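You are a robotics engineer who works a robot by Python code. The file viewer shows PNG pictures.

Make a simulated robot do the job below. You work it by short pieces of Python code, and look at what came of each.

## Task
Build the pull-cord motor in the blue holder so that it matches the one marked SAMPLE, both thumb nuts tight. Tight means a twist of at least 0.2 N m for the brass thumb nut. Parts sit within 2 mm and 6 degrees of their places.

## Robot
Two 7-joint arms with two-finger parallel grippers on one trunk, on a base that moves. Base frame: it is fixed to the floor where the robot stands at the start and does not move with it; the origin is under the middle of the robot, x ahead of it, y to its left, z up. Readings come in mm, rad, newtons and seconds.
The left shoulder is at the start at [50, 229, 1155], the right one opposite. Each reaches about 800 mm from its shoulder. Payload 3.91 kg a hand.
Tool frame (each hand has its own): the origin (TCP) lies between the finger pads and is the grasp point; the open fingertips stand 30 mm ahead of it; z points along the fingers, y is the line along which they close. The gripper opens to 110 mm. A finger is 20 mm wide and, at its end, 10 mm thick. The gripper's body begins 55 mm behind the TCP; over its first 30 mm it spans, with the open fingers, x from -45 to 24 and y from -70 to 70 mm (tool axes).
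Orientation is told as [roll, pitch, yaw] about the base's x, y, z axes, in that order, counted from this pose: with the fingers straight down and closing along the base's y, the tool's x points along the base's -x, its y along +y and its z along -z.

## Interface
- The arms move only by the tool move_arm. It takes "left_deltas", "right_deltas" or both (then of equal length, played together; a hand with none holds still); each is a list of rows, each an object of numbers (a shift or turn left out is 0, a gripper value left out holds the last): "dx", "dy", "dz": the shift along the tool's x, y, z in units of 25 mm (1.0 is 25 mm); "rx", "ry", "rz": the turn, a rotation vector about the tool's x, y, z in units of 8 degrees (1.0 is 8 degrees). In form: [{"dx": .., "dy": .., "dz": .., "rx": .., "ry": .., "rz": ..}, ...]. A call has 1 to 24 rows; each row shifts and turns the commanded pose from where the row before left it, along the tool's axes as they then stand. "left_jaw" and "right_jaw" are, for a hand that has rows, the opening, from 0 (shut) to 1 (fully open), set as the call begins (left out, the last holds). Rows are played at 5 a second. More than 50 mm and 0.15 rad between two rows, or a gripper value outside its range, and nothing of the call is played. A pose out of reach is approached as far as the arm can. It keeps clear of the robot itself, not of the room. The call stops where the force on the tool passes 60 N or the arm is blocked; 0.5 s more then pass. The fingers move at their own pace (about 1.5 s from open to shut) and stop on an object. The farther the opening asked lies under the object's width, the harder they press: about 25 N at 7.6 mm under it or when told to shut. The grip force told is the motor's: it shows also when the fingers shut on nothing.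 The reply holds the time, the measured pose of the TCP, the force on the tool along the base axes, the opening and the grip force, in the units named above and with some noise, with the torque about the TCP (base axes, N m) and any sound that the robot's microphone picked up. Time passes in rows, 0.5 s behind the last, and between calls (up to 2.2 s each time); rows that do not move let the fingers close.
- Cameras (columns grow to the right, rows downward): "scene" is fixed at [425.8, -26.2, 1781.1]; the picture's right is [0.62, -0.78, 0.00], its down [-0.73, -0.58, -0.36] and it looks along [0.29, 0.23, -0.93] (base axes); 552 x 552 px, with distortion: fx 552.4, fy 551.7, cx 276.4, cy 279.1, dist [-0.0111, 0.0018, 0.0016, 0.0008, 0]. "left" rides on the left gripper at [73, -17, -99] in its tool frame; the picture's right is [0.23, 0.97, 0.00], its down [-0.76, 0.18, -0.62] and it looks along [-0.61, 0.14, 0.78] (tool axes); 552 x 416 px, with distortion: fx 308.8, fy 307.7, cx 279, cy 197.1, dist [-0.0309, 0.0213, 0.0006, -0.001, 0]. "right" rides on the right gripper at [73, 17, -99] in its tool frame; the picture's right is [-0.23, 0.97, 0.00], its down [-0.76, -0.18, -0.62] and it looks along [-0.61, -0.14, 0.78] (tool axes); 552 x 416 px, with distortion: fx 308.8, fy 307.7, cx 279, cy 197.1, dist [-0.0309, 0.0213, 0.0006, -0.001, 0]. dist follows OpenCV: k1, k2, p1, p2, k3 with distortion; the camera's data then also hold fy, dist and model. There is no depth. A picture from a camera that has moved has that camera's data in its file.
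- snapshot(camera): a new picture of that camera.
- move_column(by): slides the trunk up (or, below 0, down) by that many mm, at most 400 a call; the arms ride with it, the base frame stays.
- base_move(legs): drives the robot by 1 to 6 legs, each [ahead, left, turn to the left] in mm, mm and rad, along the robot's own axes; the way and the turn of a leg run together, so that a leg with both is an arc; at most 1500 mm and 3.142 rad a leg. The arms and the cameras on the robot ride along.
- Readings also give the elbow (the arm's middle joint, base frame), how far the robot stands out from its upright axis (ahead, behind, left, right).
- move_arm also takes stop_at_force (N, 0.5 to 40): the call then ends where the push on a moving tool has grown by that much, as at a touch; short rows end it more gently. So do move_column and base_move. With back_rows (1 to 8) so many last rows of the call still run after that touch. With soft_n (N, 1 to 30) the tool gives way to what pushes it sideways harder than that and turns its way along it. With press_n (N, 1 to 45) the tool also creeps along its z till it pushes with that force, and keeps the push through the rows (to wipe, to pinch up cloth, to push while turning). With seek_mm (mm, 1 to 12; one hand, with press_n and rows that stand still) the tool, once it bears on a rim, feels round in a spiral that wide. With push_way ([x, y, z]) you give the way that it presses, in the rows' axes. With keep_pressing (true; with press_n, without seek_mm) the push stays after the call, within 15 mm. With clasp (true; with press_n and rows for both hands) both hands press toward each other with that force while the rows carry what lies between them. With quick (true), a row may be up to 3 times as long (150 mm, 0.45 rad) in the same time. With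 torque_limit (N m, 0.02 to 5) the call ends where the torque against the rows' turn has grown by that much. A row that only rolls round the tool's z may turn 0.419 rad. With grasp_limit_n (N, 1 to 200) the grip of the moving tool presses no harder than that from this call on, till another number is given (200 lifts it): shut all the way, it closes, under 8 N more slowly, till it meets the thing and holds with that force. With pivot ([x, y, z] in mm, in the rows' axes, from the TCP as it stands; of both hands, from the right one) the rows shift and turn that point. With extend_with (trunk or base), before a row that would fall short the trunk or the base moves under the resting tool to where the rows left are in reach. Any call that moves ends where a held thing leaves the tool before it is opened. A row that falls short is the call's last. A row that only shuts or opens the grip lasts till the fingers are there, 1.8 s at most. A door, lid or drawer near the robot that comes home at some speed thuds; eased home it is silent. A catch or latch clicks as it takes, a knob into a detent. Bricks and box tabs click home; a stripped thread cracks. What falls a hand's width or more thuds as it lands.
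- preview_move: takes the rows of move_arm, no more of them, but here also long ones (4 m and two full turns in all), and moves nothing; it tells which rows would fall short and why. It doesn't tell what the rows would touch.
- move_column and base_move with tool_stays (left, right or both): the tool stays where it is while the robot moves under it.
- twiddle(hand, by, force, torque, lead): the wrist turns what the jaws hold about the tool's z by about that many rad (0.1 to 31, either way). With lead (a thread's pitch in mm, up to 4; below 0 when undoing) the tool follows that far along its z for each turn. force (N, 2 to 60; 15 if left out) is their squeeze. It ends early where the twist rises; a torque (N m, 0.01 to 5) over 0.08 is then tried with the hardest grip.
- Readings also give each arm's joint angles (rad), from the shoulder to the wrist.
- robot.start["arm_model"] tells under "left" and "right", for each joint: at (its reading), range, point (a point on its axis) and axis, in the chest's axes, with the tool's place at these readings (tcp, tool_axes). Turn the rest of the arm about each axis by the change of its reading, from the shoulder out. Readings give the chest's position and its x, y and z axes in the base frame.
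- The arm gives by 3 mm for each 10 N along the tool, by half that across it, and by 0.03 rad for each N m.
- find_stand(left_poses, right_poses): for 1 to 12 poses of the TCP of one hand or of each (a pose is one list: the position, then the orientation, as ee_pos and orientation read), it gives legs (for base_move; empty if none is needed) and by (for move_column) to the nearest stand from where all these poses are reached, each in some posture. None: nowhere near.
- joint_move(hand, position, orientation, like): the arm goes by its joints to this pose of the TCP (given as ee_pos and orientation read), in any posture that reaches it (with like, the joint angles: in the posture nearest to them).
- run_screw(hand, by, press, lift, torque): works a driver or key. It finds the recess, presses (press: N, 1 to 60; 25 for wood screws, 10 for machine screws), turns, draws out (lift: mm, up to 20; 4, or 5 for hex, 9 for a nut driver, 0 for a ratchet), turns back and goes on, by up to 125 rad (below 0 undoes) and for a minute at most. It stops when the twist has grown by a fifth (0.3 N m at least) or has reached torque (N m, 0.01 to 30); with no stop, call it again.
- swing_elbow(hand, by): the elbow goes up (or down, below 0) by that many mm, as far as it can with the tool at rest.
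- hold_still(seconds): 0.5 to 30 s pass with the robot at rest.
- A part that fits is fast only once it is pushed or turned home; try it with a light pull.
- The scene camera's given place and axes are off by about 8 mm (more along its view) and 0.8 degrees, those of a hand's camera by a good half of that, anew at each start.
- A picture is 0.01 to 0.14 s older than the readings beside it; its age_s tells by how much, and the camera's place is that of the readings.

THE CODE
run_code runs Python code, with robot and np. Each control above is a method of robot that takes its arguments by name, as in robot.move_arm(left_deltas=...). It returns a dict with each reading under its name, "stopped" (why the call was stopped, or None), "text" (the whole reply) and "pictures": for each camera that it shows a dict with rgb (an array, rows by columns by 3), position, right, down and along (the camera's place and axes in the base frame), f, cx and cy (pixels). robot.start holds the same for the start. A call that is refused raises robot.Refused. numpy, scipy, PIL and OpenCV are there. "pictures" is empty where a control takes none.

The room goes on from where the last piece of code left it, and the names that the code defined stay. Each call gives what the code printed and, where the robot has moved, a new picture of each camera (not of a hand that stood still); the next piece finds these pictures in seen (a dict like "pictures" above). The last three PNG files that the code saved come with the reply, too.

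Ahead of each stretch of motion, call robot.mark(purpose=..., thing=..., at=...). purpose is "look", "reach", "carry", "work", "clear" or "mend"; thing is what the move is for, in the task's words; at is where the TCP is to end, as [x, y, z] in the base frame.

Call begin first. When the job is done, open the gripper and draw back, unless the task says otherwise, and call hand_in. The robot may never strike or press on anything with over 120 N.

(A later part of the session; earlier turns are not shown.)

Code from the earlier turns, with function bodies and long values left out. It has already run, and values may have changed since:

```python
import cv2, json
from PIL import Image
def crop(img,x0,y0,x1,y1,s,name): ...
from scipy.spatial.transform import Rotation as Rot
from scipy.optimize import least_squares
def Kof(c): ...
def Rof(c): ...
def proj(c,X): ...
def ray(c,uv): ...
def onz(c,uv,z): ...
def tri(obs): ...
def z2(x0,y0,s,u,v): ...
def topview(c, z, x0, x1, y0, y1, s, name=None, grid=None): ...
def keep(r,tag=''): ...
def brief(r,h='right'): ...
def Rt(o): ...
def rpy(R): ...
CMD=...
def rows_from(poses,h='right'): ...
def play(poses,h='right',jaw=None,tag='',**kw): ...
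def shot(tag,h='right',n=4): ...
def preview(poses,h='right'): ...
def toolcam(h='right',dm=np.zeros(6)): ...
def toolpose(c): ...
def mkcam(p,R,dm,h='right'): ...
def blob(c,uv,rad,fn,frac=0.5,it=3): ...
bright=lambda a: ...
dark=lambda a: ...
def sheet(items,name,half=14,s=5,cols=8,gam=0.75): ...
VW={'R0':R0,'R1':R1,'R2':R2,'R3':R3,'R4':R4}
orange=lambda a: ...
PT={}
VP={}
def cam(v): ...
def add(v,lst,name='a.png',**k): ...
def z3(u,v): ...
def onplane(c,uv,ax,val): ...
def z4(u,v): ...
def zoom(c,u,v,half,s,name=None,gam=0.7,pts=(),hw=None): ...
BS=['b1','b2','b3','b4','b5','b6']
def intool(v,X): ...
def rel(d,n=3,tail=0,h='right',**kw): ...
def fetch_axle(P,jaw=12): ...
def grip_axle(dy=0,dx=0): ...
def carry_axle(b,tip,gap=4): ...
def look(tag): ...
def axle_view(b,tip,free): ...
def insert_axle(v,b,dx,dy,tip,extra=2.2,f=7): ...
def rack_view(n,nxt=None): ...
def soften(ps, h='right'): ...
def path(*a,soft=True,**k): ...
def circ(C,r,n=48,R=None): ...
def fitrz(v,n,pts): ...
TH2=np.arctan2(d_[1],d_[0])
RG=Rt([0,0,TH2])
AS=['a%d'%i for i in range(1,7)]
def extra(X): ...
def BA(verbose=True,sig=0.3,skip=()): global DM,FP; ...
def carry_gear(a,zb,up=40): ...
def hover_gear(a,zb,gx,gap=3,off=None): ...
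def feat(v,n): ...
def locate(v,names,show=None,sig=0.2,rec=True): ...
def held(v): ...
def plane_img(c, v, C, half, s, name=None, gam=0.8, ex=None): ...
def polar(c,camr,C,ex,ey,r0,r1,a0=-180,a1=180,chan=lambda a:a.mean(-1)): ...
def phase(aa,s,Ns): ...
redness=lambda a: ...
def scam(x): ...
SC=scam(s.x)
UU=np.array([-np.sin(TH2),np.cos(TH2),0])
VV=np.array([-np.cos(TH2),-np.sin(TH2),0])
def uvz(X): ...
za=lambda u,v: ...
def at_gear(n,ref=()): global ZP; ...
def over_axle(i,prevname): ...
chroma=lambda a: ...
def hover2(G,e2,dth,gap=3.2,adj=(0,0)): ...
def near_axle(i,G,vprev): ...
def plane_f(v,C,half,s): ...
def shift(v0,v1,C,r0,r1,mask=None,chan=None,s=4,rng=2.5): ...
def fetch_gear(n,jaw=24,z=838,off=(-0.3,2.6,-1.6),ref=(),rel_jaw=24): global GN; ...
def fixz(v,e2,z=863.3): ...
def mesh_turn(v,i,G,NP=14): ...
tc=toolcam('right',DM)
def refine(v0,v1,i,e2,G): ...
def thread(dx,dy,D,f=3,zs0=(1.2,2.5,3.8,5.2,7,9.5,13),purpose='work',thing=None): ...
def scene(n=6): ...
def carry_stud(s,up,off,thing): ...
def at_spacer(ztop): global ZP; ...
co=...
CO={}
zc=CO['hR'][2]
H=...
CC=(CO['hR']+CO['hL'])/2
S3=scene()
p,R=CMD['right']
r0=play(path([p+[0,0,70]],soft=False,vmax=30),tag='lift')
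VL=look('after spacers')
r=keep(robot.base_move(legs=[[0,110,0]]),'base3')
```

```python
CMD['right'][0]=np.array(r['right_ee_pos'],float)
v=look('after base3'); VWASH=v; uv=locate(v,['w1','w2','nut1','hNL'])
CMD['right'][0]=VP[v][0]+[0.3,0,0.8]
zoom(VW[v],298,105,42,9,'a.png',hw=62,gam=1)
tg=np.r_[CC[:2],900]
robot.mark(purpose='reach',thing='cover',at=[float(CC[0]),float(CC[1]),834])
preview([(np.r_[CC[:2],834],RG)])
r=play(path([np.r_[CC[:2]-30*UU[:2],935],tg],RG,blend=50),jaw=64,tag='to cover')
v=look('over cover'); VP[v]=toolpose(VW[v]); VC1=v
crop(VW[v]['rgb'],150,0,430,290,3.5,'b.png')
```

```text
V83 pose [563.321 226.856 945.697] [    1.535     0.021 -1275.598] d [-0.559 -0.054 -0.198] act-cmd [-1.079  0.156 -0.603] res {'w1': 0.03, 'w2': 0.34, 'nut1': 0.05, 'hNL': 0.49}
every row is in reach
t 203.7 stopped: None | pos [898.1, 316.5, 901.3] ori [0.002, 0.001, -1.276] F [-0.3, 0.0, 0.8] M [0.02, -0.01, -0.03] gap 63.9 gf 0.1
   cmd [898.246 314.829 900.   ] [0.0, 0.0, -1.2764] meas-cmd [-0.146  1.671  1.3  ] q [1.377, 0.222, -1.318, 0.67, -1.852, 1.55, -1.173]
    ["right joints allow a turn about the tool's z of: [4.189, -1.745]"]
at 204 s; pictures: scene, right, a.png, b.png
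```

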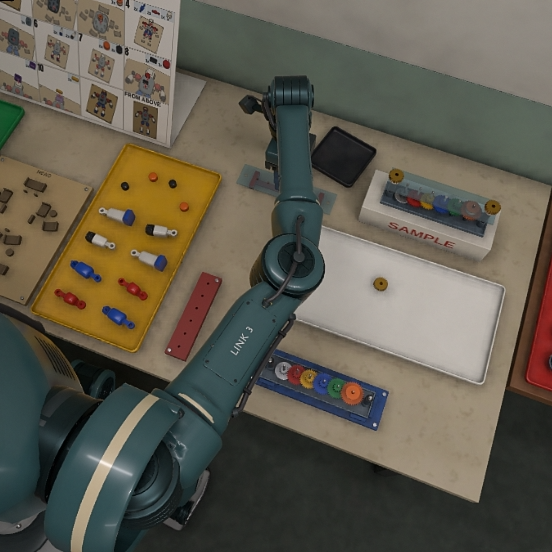

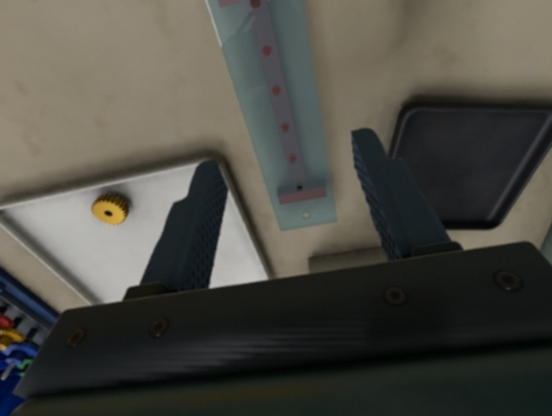

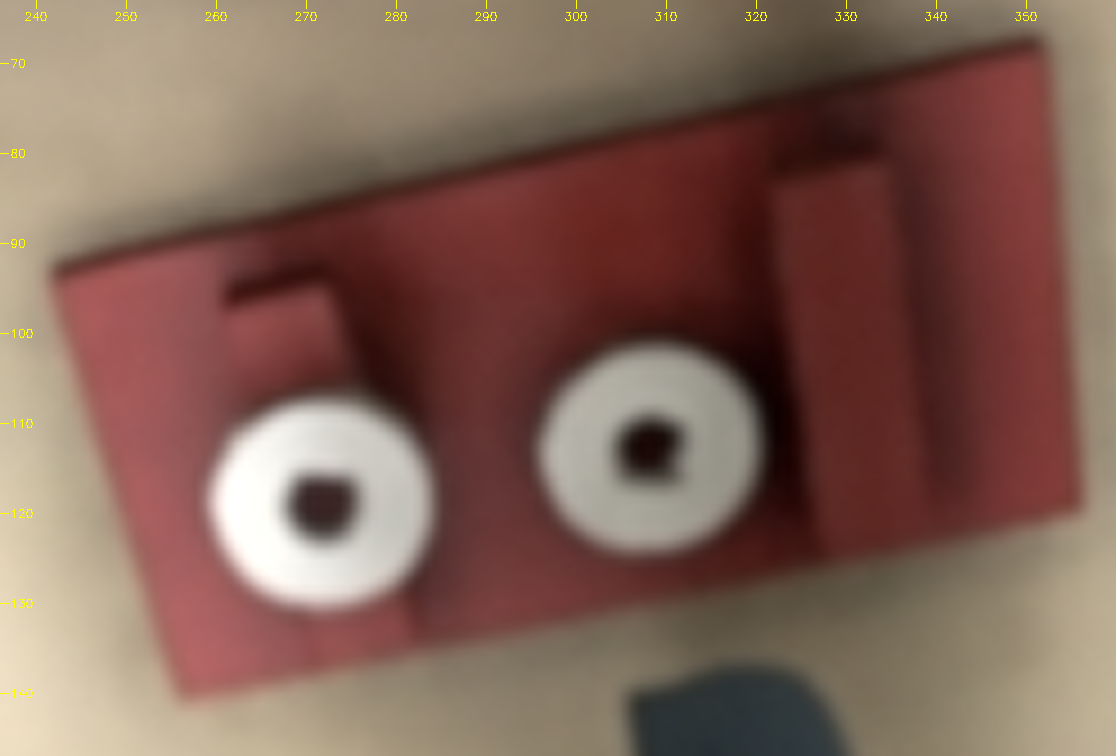

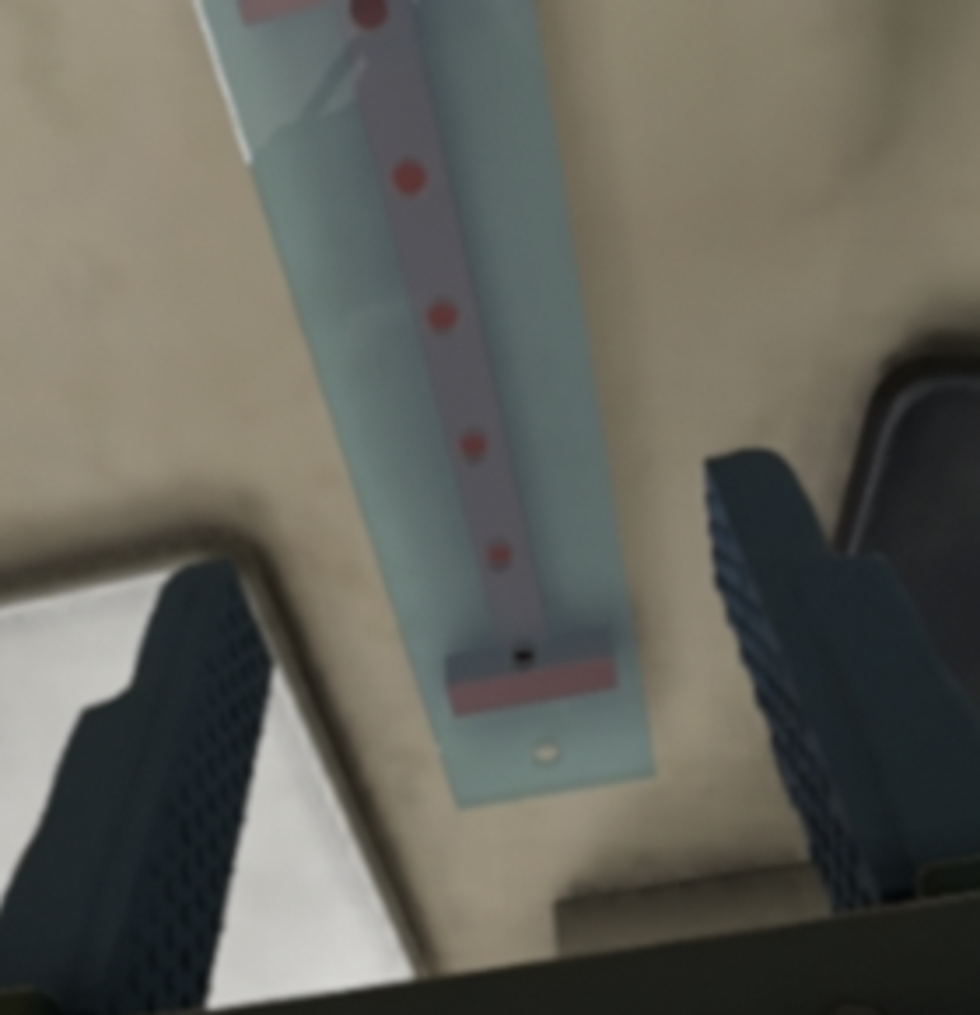

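```python
SV=np.array([uvz(PT[n])[1] for n in ['sL']+BS+['sR']]); SV=SV-(SV[0]+SV[-1])/2; print(SV)
rd=lambda a:a[...,0]-a[...,1]
zz=lambda u,w:z2(150,0,3.5,u,w)
hq={2:blob(VW[v],zz(409,177),7,rd),3:blob(VW[v],zz(442,316),6,rd),4:blob(VW[v],zz(473,444),6,rd),5:blob(VW[v],zz(499,555),5,rd),6:blob(VW[v],zz(523,657),4,dark),7:blob(VW[v],zz(545,752),5,rd)}
def cover_pts(x,ks): # centre, yaw
    d=np.array([-np.cos(x[3]),-np.sin(x[3]),0]); return np.array([x[:3]+SV[k]*d for k in ks])
s=least_squares(lambda x:(proj(cam(v),cover_pts(x,list(hq)))-list(hq.values())).ravel(),np.r_[CC,TH2],x_scale=[1,1,1,0.01])
print(s.x[:3],np.degrees(s.x[3]-TH2),s.fun.reshape(-1,2),'in tool',intool(v,s.x[:3]),np.degrees(rpy(VP[v][1])[2]-TH2)); CP=s.x
locate(v,['nut1'])
for q in [zz(459,808),zz(655,774),zz(249,160),zz(545,60)]: print([uvz(onz(cam(v),q,z)) for z in (810,814)])
```

```text
[ 88.249  63.459  39.258  16.119  -8.948 -33.483 -59.629 -88.249]
[898.259 315.643 812.989] -0.26611712341889093 [[-0.049 -0.092]
 [ 0.028  0.007]
 [ 0.009  0.143]
 [ 0.044  0.085]
 [ 0.049 -0.002]
 [-0.081 -0.15 ]] in tool [-0.277 -0.969 87.972] 0.05202291500829537
V84 pose [899.27  315.863 901.043] [    0.697     0.81  -1275.406] d [ 0.2   -0.236  0.08 ] act-cmd [1.024 1.033 1.043] res {'nut1': 0.02}
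[array([926.411, -62.984, 810.   ]), array([927.272, -59.108, 814.   ])]
[array([974.718, -62.866, 810.   ]), array([974.561, -58.993, 814.   ])]
[array([926.707,  88.369, 810.   ]), array([927.562,  89.053, 814.   ])]
[array([975.897,  91.429, 810.   ]), array([975.715,  92.048, 814.   ])]
at 204 s; pictures: none, as the robot has not moved
```

```python
p,R=CMD['right']; RC=Rt([0,0,TH2-np.radians(0.3)])
tg=p+R@[-0.3,-0.9,901.0-835.5]
r=play(path([tg+[0,0,25],tg],RC,vmax=22),stop_at_force=None,tag='down cover') if False else play(path([tg+[0,0,25],tg],RC,vmax=22),tag='down cover')
v=look('at cover'); VP[v]=toolpose(VW[v]); print(VP[v][0],intool(v,CP[:3]))
crop(VW[v]['rgb'],150,0,430,290,3.5,'b.png')
```

```text
t 205.5 stopped: None | pos [897.3, 315.1, 836.1] ori [0.002, 0.001, -1.286] F [0.3, -0.1, -0.2] M [-0.01, 0.0, -0.02] gap 63.9 gf 0.1
   cmd [897.471 314.281 834.5  ] [0.0, 0.0, -1.2816] meas-cmd [-0.171  0.819  1.6  ] q [1.29, 0.161, -1.342, 0.538, -1.868, 1.422, -1.223]
    ["right joints allow a turn about the tool's z of: [4.189, -1.745]"]
[896.868 315.526 836.166] [-0.296  1.338 23.178]
at 206 s; pictures: scene, right, b.png
```

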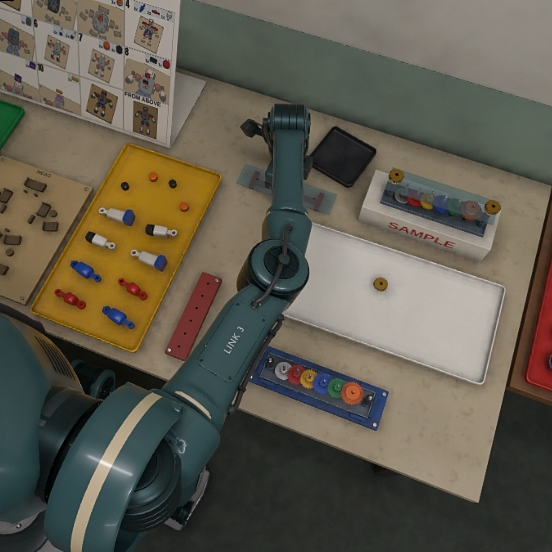

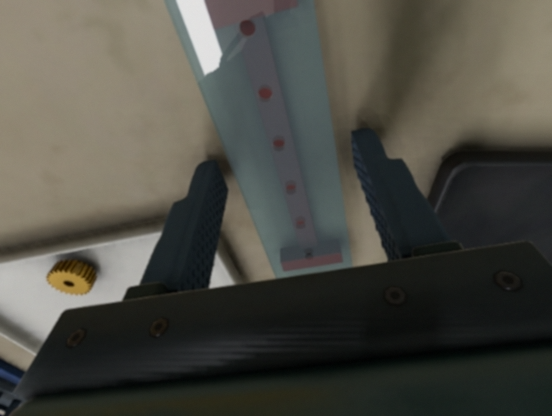

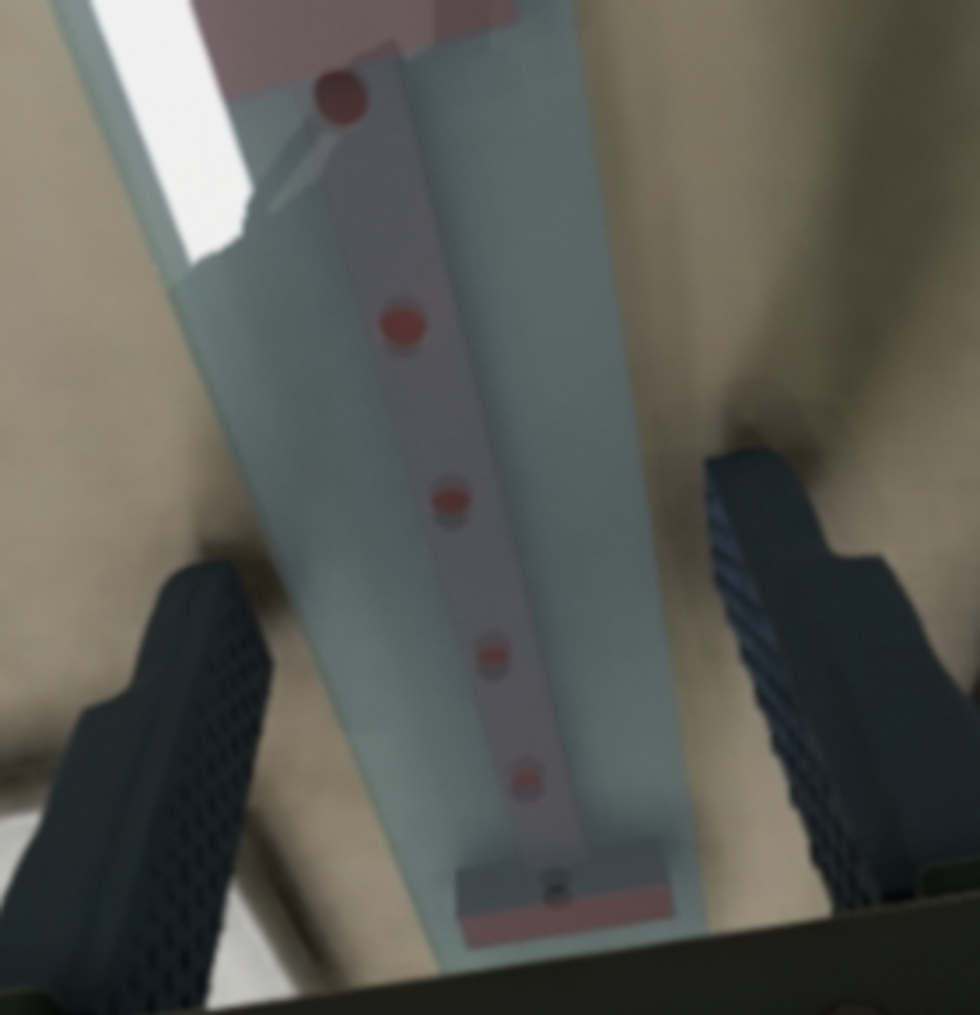

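```python
r=play(rel([0,0.5,0],1),jaw=0,tag='grip cover')
v=look('cover gripped'); VP[v]=toolpose(VW[v]); VCG=v
def cpt(x,ks): # tool frame: centre, yaw, pitch
    d=np.array([np.cos(x[3]),np.sin(x[3]),np.sin(x[4])]); return np.array([x[:3]+SV[k]*d for k in ks])
x0=np.array([-0.3,0,23.2,0,0]); hq={}
for k,rad,fn in ((1,11,lambda a:-a[...,1]),(2,10,rd),(3,8,rd),(4,7,rd),(5,6,rd),(6,4,lambda a:-a[...,1])):
    hq[k]=blob(VW[v],proj(tc,cpt(x0,[k]))[0],rad,fn,it=5)
s=least_squares(lambda x:np.r_[(proj(tc,cpt(x,list(hq)))-list(hq.values())).ravel()/0.15,x[4]/0.004],x0,x_scale=[1,1,1,0.01,0.01])
CT=s.x; print(CT[:3],np.degrees(CT[3:]),s.fun)
sheet([(VW[v],[hq[k],proj(tc,cpt(CT,[k]))[0]],str(k)) for k in hq],'a.png',half=14,s=6,cols=6)
```

```text
t 206.8 stopped: None | pos [898.0, 316.1, 834.6] ori [0.002, 0.001, -1.284] F [-0.7, -0.3, -0.1] M [0.04, 0.0, 0.0] gap 47.4 gf 24.8
   cmd [897.951 314.424 834.5  ] [0.0, 0.0, -1.2816] meas-cmd [0.049 1.676 0.1  ] q [1.29, 0.155, -1.342, 0.525, -1.868, 1.421, -1.232]
    ["right joints allow a turn about the tool's z of: [4.189, -1.745]"]
[-0.078 -0.019 22.907] [-0.151  0.321] [-0.34  -0.461  0.225  0.523  0.39   0.525 -0.165 -0.327  0.275  0.139 -0.389 -0.467  1.402]
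at 207 s; pictures: scene, right, a.png
```

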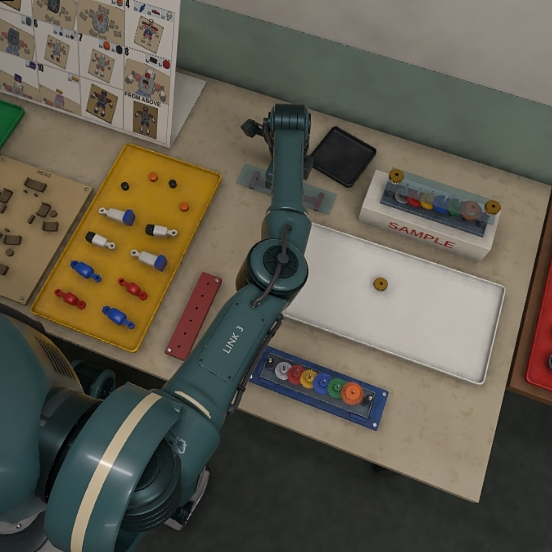

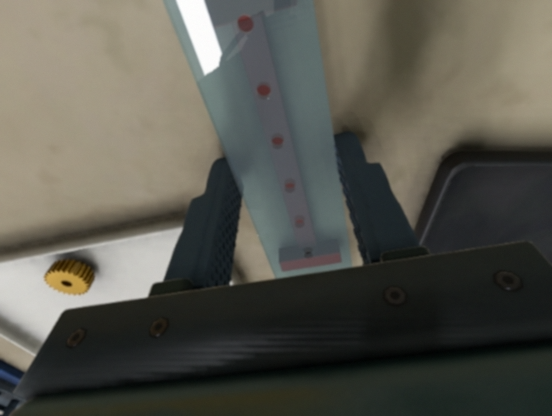

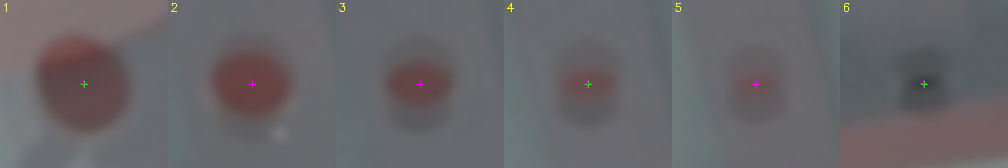

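```python
MID=(PT['sL']+PT['sR'])/2; d_=PT['sR']-PT['sL']; THS=np.arctan2(d_[1],d_[0]); print(MID,np.degrees(THS-TH2))
p,R=CMD['right']
RP=Rt([0,0,THS+CT[3]])
tg=np.r_[MID[:2],921]-np.array([-0.5,1.0,-0.5])
robot.mark(purpose='carry',thing='cover',at=[float(MID[0]),float(MID[1]),883])
r=play(path([p+[0,0,35],np.r_[p[:2]-90*UU[:2],940],[tg[0],tg[1],940],tg],RP,blend=45,vmax=32),tag='carry cover')
v=look('cover over'); VP[v]=toolpose(VW[v]); VC2=v
pts=[tuple(q) for q in proj(tc,cpt(CT,range(1,7)))]+[(*proj(cam(v),PT[n])[0],(255,0,255)) for n in ['sL','sR']+AS]
zoom(VW[v],285,135,135,4,'b.png',hw=80,gam=0.9,pts=pts);
```

```text
[617.567  32.68  871.234] -0.10487863450307137
t 211.2 stopped: None | pos [619.0, 31.4, 921.9] ori [0.002, 0.001, -1.284] F [0.3, 0.4, -0.4] M [0.03, -0.04, -0.01] gap 47.4 gf 24.7
   cmd [618.067  31.68  921.5  ] [0.0, 0.0, -1.2809] meas-cmd [ 0.933 -0.28   0.4  ] q [1.052, 1.665, -1.258, 2.321, -1.676, 1.388, -0.92]
    ["right joints allow a turn about the tool's z of: [3.84, -2.094]"]
at 211 s; pictures: scene, right, b.png
```

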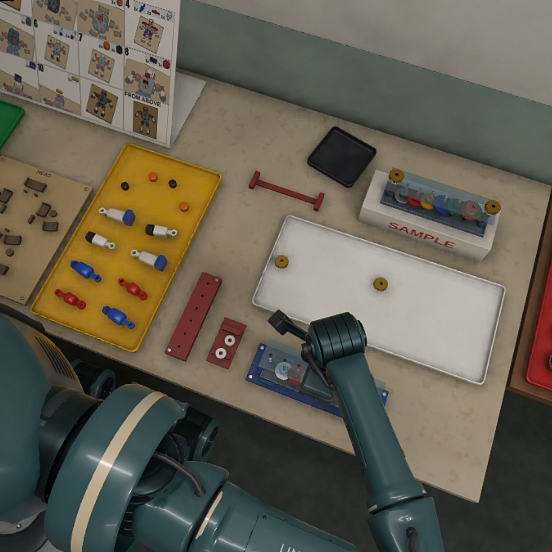

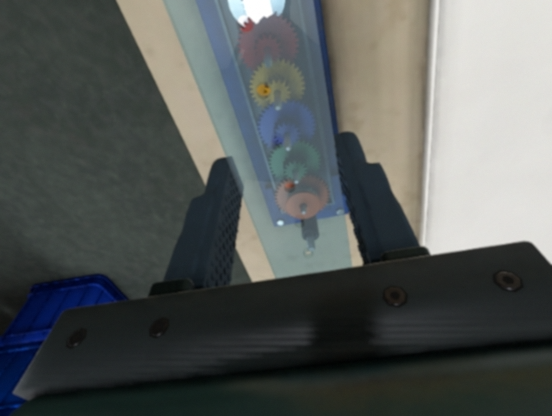

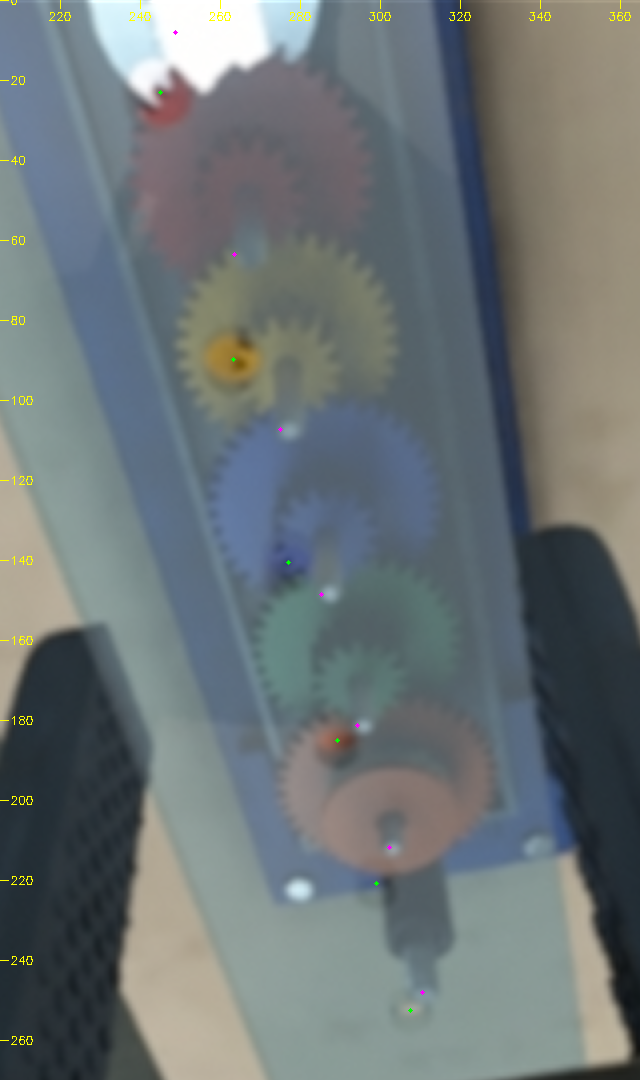

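```python
def strip(v,z,v0,v1,u0=565,u1=635,s=5):
    us=np.arange(u0,u1,1/s); vs_=np.arange(v0,v1,-1/s); A,B=np.meshgrid(us,vs_)
    X=A[...,None]*UU+B[...,None]*VV+[0,0,z]
    uv=proj(cam(v),X.reshape(-1,3)).astype(np.float32)
    return cv2.remap(VW[v]['f32'],uv[:,0].reshape(A.shape),uv[:,1].reshape(A.shape),cv2.INTER_CUBIC),us,vs_
ims=[]
for vv in ['V24','V47',VC2]:
    im,us,vs_=strip(vv,815,-45,-270,s=5); im=(np.clip(im/np.percentile(im,97),0,1)*255).astype(np.uint8)
    for uu in (577.5,600.5,623.5): cv2.line(im,(int((uu-565)*5),0),(int((uu-565)*5),2000),(0,255,0),1)
    ims.append(im)
Image.fromarray(np.hstack(ims)).save('a.png')
```

```text
at 211 s; pictures: a.png
```

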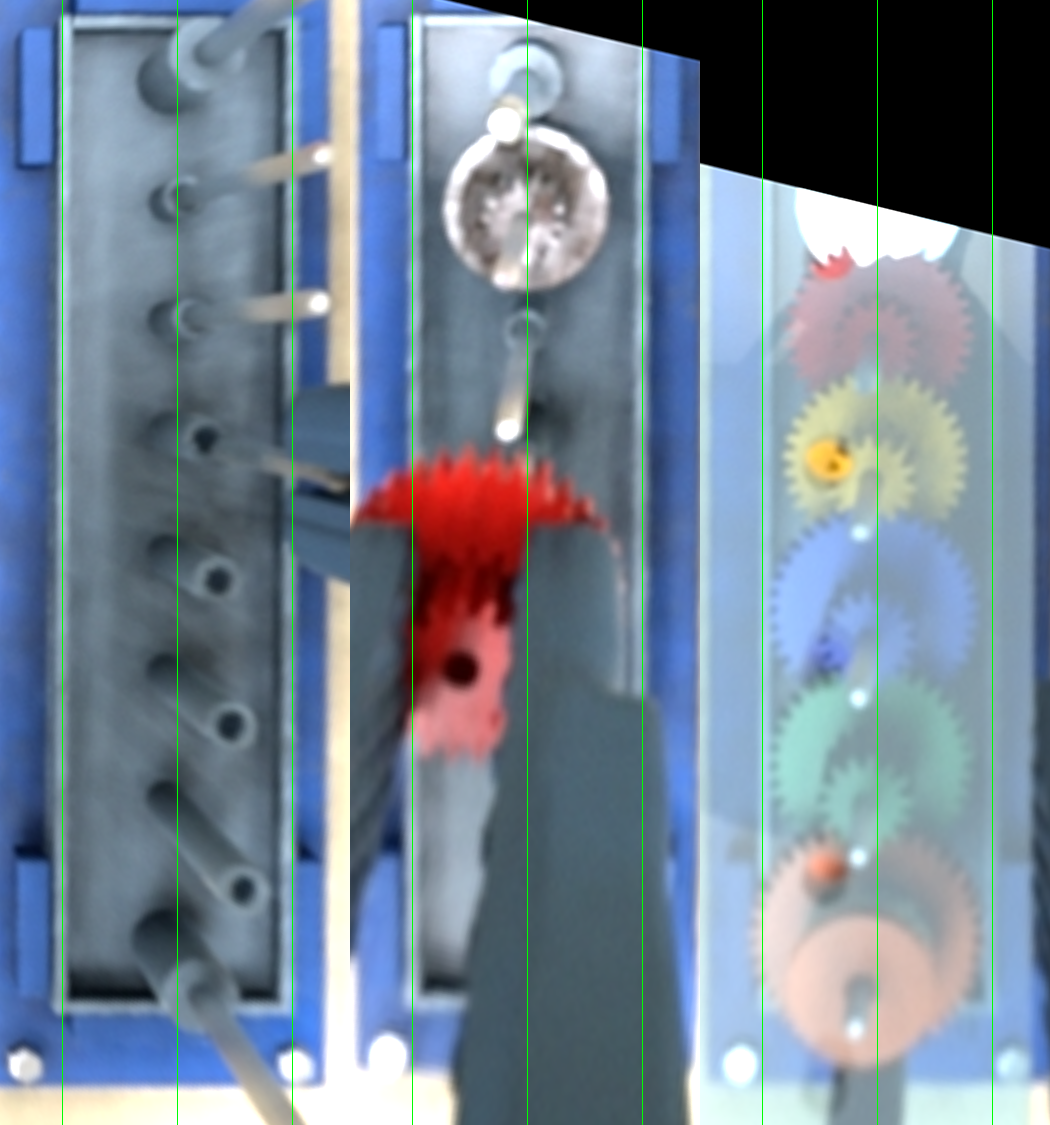

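```python
from scipy.ndimage import gaussian_filter1d as gf
def ridge(v,v0,v1,uc,z=815):
    im,us,_=strip(v,z,v0,v1,uc-6,uc+6,s=10)
    if im.min()<=0: return np.nan
    pr=np.median(im[...,0]+im[...,1],0); d=-gf(pr,7,order=2); m=abs(us-uc)<2.5; i=np.argmax(np.where(m,d,-1e9)); return us[i]
for vv in ['R7','V24','V28','V47','V52','V56','V60',VC2]:
    print(vv,[ (w,round(ridge(vv,w,w-14,578.2),1),round(ridge(vv,w,w-14,622.6),1)) for w in (-60,-95,-125,-155,-185,-225)])
v=VC2
for n,q,rad in (('hNR',(279.7,222.3),5),('hFR',(339.5,211.3),4)):
    q=blob(VW[v],q,rad,bright); print(n,uvz(onz(cam(v),q,PT[n][2]))-uvz(PT[n]))
for n,q in (('a2',(267.3,63.5)),('a3',(277.5,107.5)),('a4',(287.5,148.3)),('a5',(295.7,181.3)),('a6',(303,212))):
    if n!='a2': q=blob(VW[v],q,3,bright)
    print(n,uvz(onz(cam(v),q,863.5))-uvz(PT['b'+n[1]]))
zoom(VW[v],309,238,22,18,'b.png',gam=1.3,pts=[(*proj(cam(v),PT['sR'])[0],(255,0,255))]+[tuple(q) for q in proj(cam(v),circ(np.r_[PT['sR'][:2],857.5],6.2,16))]);
```

```text
R7 [(-60, np.float64(577.5), np.float64(622.9)), (-95, np.float64(577.4), np.float64(622.9)), (-125, np.float64(577.3), np.float64(622.8)), (-155, np.float64(577.1), np.float64(622.7)), (-185, np.float64(577.0), np.float64(622.7)), (-225, np.float64(576.9), np.float64(622.3))]
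V24 [(-60, np.float64(577.7), np.float64(623.2)), (-95, np.float64(577.5), np.float64(623.1)), (-125, np.float64(577.4), np.float64(622.6)), (-155, np.float64(577.3), np.float64(622.8)), (-185, np.float64(577.1), np.float64(622.6)), (-225, np.float64(576.9), np.float64(622.2))]
V28 [(-60, np.float64(577.5), np.float64(622.9)), (-95, np.float64(577.4), np.float64(622.7)), (-125, np.float64(577.3), np.float64(622.7)), (-155, np.float64(577.3), np.float64(622.7)), (-185, np.float64(577.2), np.float64(622.8)), (-225, np.float64(577.1), np.float64(622.6))]
V47 [(-60, np.float64(578.0), np.float64(623.4)), (-95, np.float64(577.8), np.float64(623.4)), (-125, np.float64(577.7), np.float64(623.2)), (-155, nan, np.float64(623.0)), (-185, np.float64(576.9), np.float64(620.1)), (-225, np.float64(577.3), np.float64(623.4))]
V52 [(-60, nan, nan), (-95, np.float64(578.0), np.float64(623.7)), (-125, np.float64(577.9), np.float64(623.8)), (-155, nan, np.float64(623.4)), (-185, nan, np.float64(622.9)), (-225, np.float64(577.5), np.float64(620.1))]
V56 [(-60, nan, nan), (-95, np.float64(577.9), nan), (-125, np.float64(577.7), np.float64(623.4)), (-155, np.float64(577.5), np.float64(623.3)), (-185, np.float64(575.7), np.float64(623.1)), (-225, nan, np.float64(622.7))]
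V60 [(-60, nan, nan), (-95, nan, nan), (-125, np.float64(577.7), nan), (-155, np.float64(577.6), np.float64(623.3)), (-185, np.float64(577.4), np.float64(623.1)), (-225, nan, np.float64(622.7))]
V87 [(-60, nan, nan), (-95, np.float64(578.3), np.float64(624.0)), (-125, np.float64(578.2), np.float64(623.9)), (-155, np.float64(578.0), np.float64(623.6)), (-185, np.float64(577.8), np.float64(623.5)), (-225, np.float64(578.0), np.float64(622.9))]
hNR [ 0.585 -0.525  0.   ]
hFR [-0.049 -2.043  0.   ]
a2 [ 1.93  -0.526 41.143]
a3 [ 1.375 -0.262 36.19 ]
a4 [ 1.146 -0.442 31.31 ]
a5 [ 1.085 -0.272 26.311]
a6 [ 0.757 -0.787 21.407]
at 211 s; pictures: b.png
```

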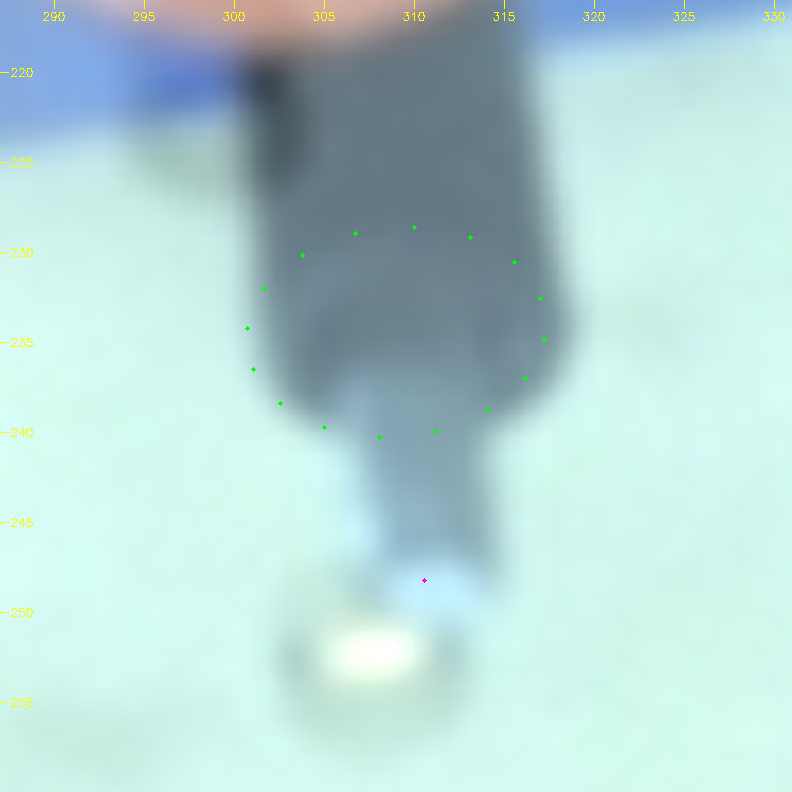

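```python
def cover_err(v,dL,dR):
    a=intool(v,PT['sL']+dL[0]*UU+dL[1]*VV)-cpt(CT,[0])[0]; b=intool(v,PT['sR']+dR[0]*UU+dR[1]*VV)-cpt(CT,[7])[0]
    print('left',a,'right',b); return (a+b)/2,(a[1]-b[1])/176.5
em,ey=cover_err(v,(0.8,-0.4),(0.4,-0.5)); print(em,np.degrees(ey))
p,R=CMD['right']; Rn=R@Rot.from_rotvec([0,0,ey]).as_matrix()
tg=p+R@[em[0],em[1]+0.1,em[2]-2-3]
r=play(path([tg+[0,0,9],tg],Rn,vmax=10,rot_span=(0,0.6)),tag='hover cover')
v=look('cover near'); VP[v]=toolpose(VW[v]); VC3=v
def cover_look(v):
    rs=[(w-7,(ridge(v,w,w-14,578.2)+ridge(v,w,w-14,623.2))/2) for w in (-92,-108,-125,-140,-155,-170,-185,-225)]; rs=np.array([k for k in rs if np.isfinite(k[1])]); print(np.round(rs,2).tolist())
    q=blob(VW[v],proj(cam(v),PT['hNR'])[0],6,bright); print('hNR',uvz(onz(cam(v),q,PT['hNR'][2]))-uvz(PT['hNR']))
    for i in (2,3,4,5):
        X=PT[BS[i]]+0.8*UU; X[2]=863.5; q=blob(VW[v],proj(cam(v),X)[0],4,bright); X=onz(cam(v),q,863.5)
        print(AS[i],uvz(X)-uvz(PT[BS[i]]),'minus hole',intool(v,X)-cpt(CT,[i+1])[0])
    pts=[tuple(q) for q in proj(tc,cpt(CT,range(1,8)))]+[(*proj(cam(v),np.r_[PT[n][:2],863.5])[0],(255,0,255)) for n in BS]+[(*proj(cam(v),PT['sR'])[0],(255,0,255))]
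    zoom(VW[v],285,140,140,4,'b.png',hw=70,gam=1.2,pts=pts)
cover_look(v)
```

```text
left [ 0.566 -0.239 26.803] right [ 0.464 -0.281 27.803]
[ 0.515 -0.26  27.303] 0.013415667802406366
t 212.6 stopped: None | pos [618.1, 33.7, 897.5] ori [0.002, 0.001, -1.284] F [0.0, 0.1, -0.6] M [0.01, 0.01, -0.03] gap 47.4 gf 25.0
   cmd [617.766  32.128 899.197] [0.0, 0.0, -1.2811] meas-cmd [ 0.334  1.572 -1.697] q [1.005, 1.641, -1.297, 2.306, -1.74, 1.328, -0.901]
    ["right joints allow a turn about the tool's z of: [3.84, -2.094]"]
[[-99.0, 600.5], [-115.0, 600.45], [-132.0, 600.45], [-147.0, 600.45], [-162.0, 599.85], [-177.0, 599.85], [-192.0, 599.85], [-232.0, 599.25]]
hNR [-0.134  0.601  0.   ]
a3 [ 0.768  0.884 36.19 ] minus hole [-0.594 -0.052 10.982]
a4 [ 0.542  0.76  31.31 ] minus hole [-0.72  -0.228 11.108]
a5 [ 0.363  1.199 26.311] minus hole [-0.282 -0.306 11.232]
a6 [-0.006  0.678 21.407] minus hole [-0.806 -0.635 11.363]
at 213 s; pictures: scene, right, b.png
```

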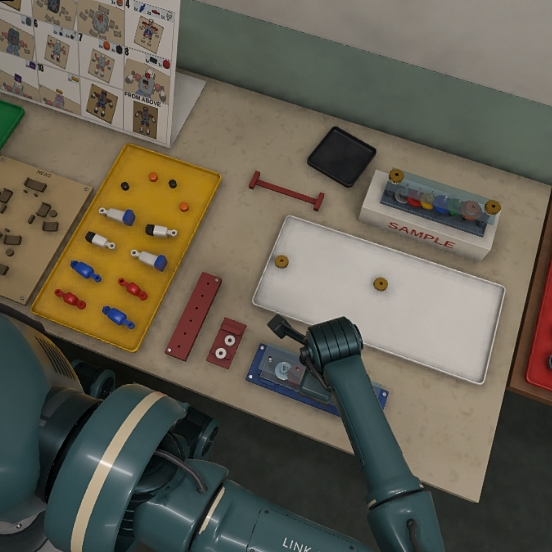

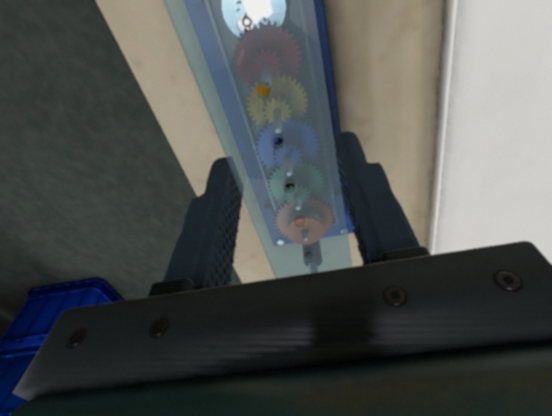

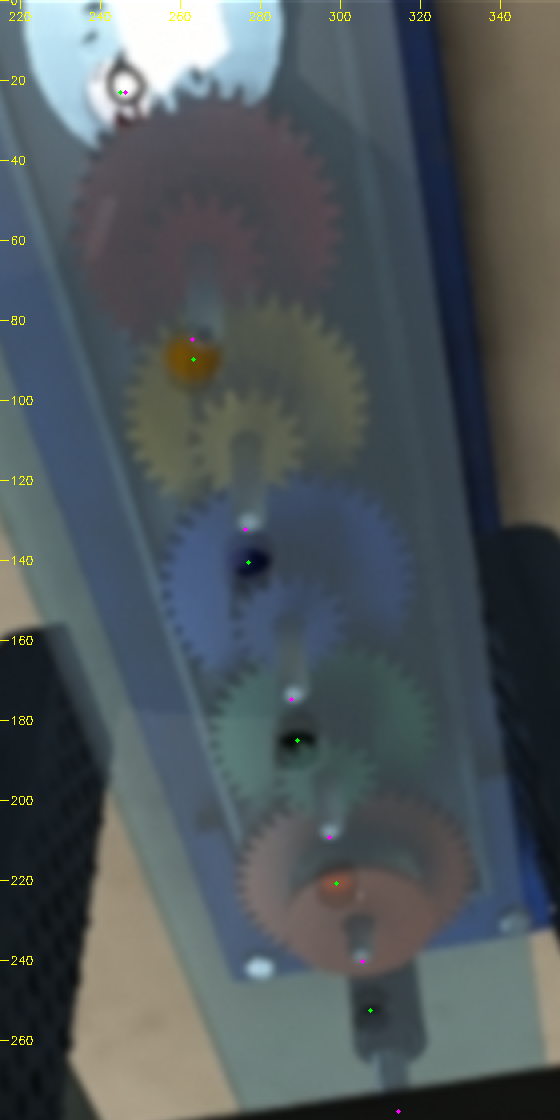

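```python
p,R=CMD['right']; Rn=R@Rot.from_rotvec([0,0,np.radians(0.1)]).as_matrix(); q=p+R@[-0.6,-0.55,0.2]
r=play([(q,Rn)]*2,tag='align')
v=look('cover near'); VP[v]=toolpose(VW[v]); cover_look(v)
```

```text
t 213.1 stopped: None | pos [618.2, 33.3, 898.3] ori [0.002, 0.001, -1.284] F [0.1, -0.9, 0.1] M [0.0, 0.02, 0.01] gap 47.4 gf 24.7
   cmd [617.41   31.396 898.997] [0.0, 0.0, -1.2829] meas-cmd [ 0.79   1.904 -0.697] q [1.005, 1.644, -1.299, 2.307, -1.74, 1.326, -0.902]
    ["right joints allow a turn about the tool's z of: [3.84, -2.094]"]
[[-99.0, 601.0], [-115.0, 601.0], [-132.0, 600.95], [-147.0, 601.0], [-162.0, 600.7], [-177.0, 600.75], [-192.0, 600.3], [-232.0, 599.85]]
hNR [0.541 0.563 0.   ]
a3 [ 1.149  0.338 36.19 ] minus hole [-0.214  0.658 10.513]
a4 [ 1.152  0.335 31.31 ] minus hole [-0.216  0.694 10.617]
a5 [ 1.06   0.956 26.311] minus hole [ 0.405  0.685 10.72 ]
a6 [ 0.576  0.46  21.407] minus hole [-0.095  0.22  10.827]
at 213 s; pictures: scene, b.png
```

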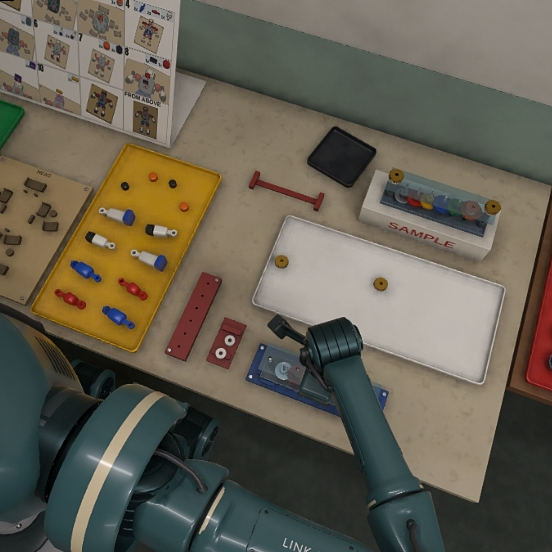

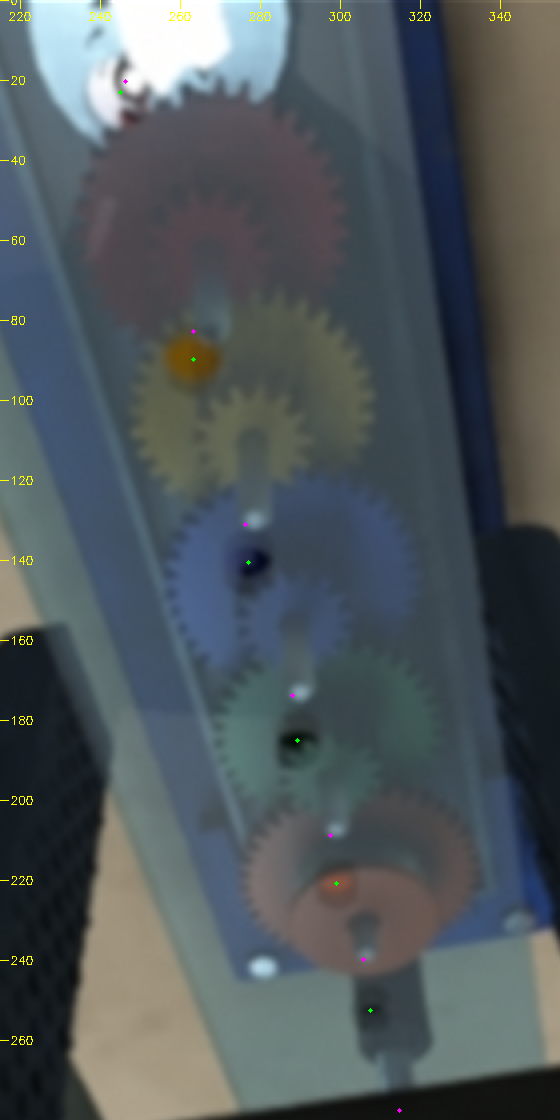

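```python
robot.mark(purpose='work',thing='cover',at=[float(MID[0]),float(MID[1]),882.5])
p,R=CMD['right']
r=play([(p+R@[0,0.25,z],R) for z in np.arange(1.3,16.5,1.25)],stop_at_force=5,tag='lower cover')
v=look('cover down'); VP[v]=toolpose(VW[v]); print('cover mid z',VP[v][0][2]-CT[2])
if r['stopped']: CMD['right'][0][2]=VP[v][0][2]+0.9
zoom(VW[v],280,140,140,4,'b.png',hw=70,gam=1.2);
```

```text
t 216.4 stopped: stopped in row 13 (right hand): the force on the tool changed by as much as was asked; the commanded pose now lies on the row's line, as far along as the tool got | pos [619.6, 30.5, 885.2] ori [0.002, 0.0, -1.286] F [-0.4, 0.0, -0.2] M [-0.05, 0.0, 0.01] gap 47.4 gf 24.3
   cmd [617.65   31.467 882.697] [0.0, 0.0, -1.2829] meas-cmd [ 1.95  -0.967  2.503] q [0.979, 1.63, -1.318, 2.292, -1.773, 1.295, -0.897]
    ["right joints allow a turn about the tool's z of: [3.84, -2.094]", "stopped in row 13 (right hand): the force on the tool changed by as much as was asked; the commanded pose now lies on the row's line, as far along as the tool got"]
cover mid z 862.2590892238769
at 216 s; pictures: scene, right, b.png
```

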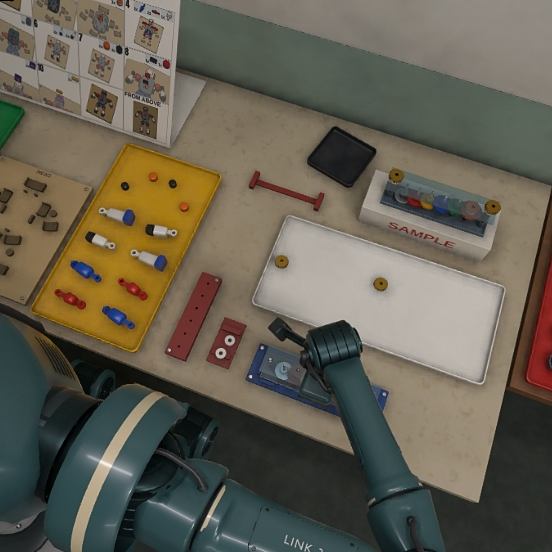

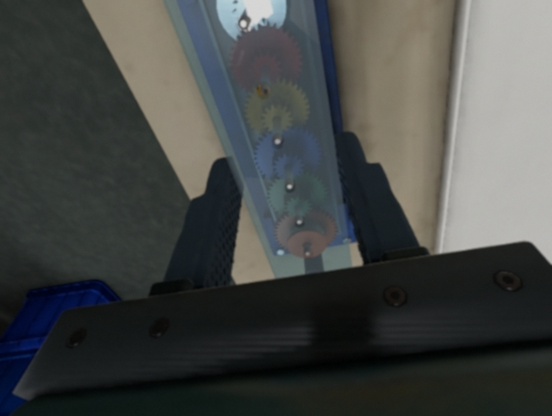

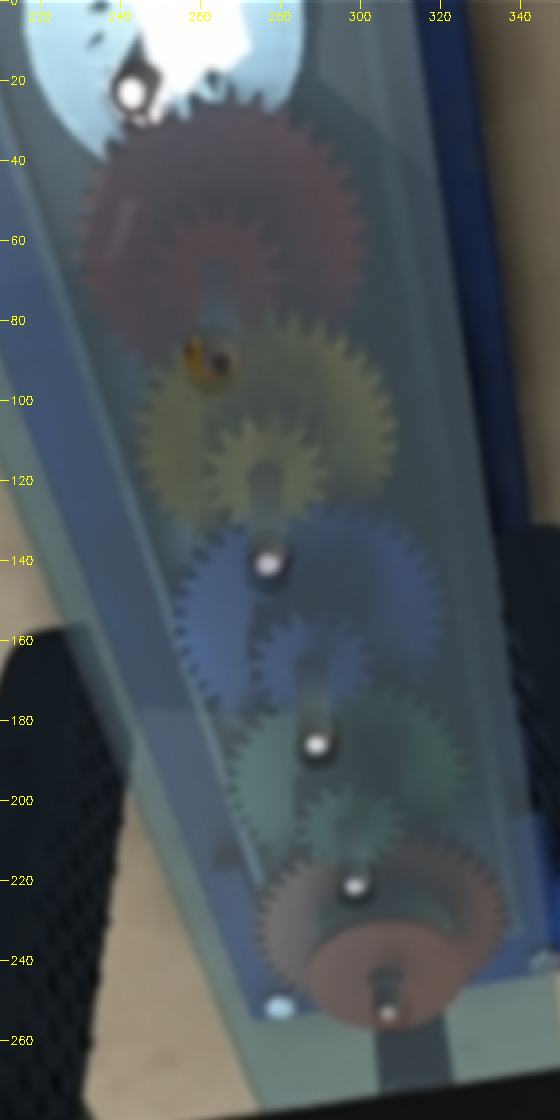

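```python
a=[zoom(VW['V50'],x,y,11,16,gam=1) for x,y in ((508,11),(496,66),(487.5,113),(479.5,153))]
b=[zoom(VW[v],x,y,11,16,gam=1) for x,y in ((263,90),(277,140.5),(289,185),(299,221))]
Image.fromarray(np.vstack([np.hstack(a[:3]),np.hstack([a[3]]+b[:2]),np.hstack(b[2:]+[b[0]*0])])).save('a.png')
c50=cam('V50')
# sample: heights from known spacings
for nm,q in dict(t3=(508.2,9.7),t4=(497,66.2),t5=(488,112.8),t6=(479.8,153.2),nut=(485.8,206.4)).items(): print(nm,[np.round(uvz(onz(c50,q,z)),1).tolist() for z in (910,915,928)])
print(np.diff([uvz(PT[n])[1] for n in BS+['sR']]))
```

```text
t3 [[985.2, -229.0, 910.0], [982.2, -227.7, 915.0], [974.4, -224.1, 928.0]]
t4 [[985.3, -254.5, 910.0], [982.3, -252.4, 915.0], [974.5, -246.8, 928.0]]
t5 [[985.4, -280.3, 910.0], [982.4, -277.4, 915.0], [974.6, -269.8, 928.0]]
t6 [[985.2, -307.2, 910.0], [982.2, -303.4, 915.0], [974.4, -293.7, 928.0]]
nut [[996.6, -354.2, 910.0], [993.2, -349.0, 915.0], [984.5, -335.5, 928.0]]
[-24.201 -23.138 -25.067 -24.535 -26.146 -28.62 ]
at 216 s; pictures: a.png
```

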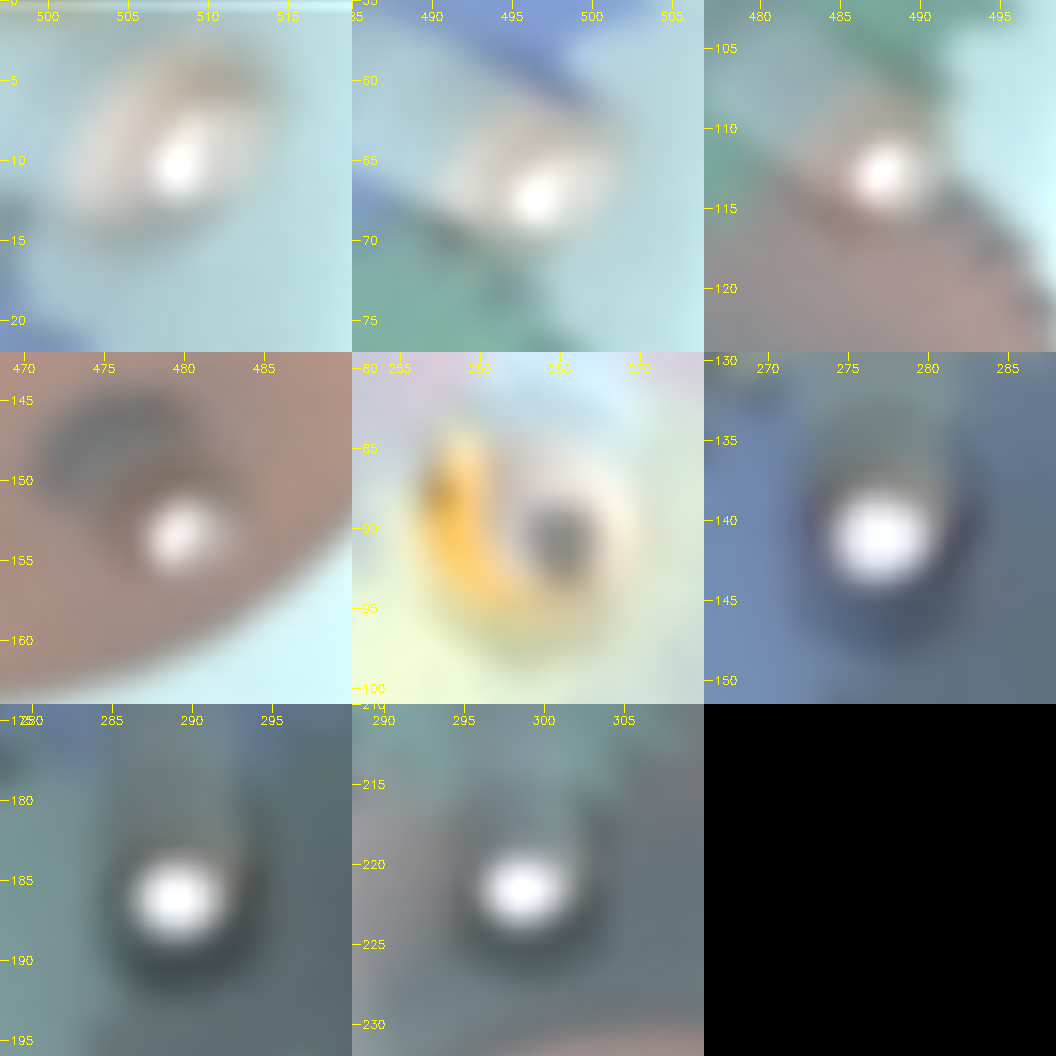

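```python
z0=VP[v][0][2]
r=play(rel([0,0,0],6),press_n=10,tag='press cover')
v=look('cover pressed'); VP[v]=toolpose(VW[v]); print(VP[v][0][2]-z0)
b=[zoom(VW[v],x,y,11,16,gam=1) for x,y in ((245,23),(263,90),(277,140.5),(289,185),(299,221),(307.5,252.5))]
Image.fromarray(np.vstack([np.hstack(b[:3]),np.hstack(b[3:])])).save('a.png')
```

```text
t 217.8 stopped: None | pos [619.2, 30.9, 883.1] ori [0.001, -0.008, -1.284] F [-1.6, -0.4, 7.7] M [-0.26, -0.02, -0.07] gap 47.4 gf 25.0
   cmd [617.65   31.467 886.066] [0.0, 0.0, -1.2829] meas-cmd [ 1.55  -0.567 -2.966] q [0.974, 1.625, -1.319, 2.29, -1.785, 1.297, -0.892]
    ["right joints allow a turn about the tool's z of: [3.84, -2.094]"]
-1.514058422768585
at 218 s; pictures: scene, a.png
```

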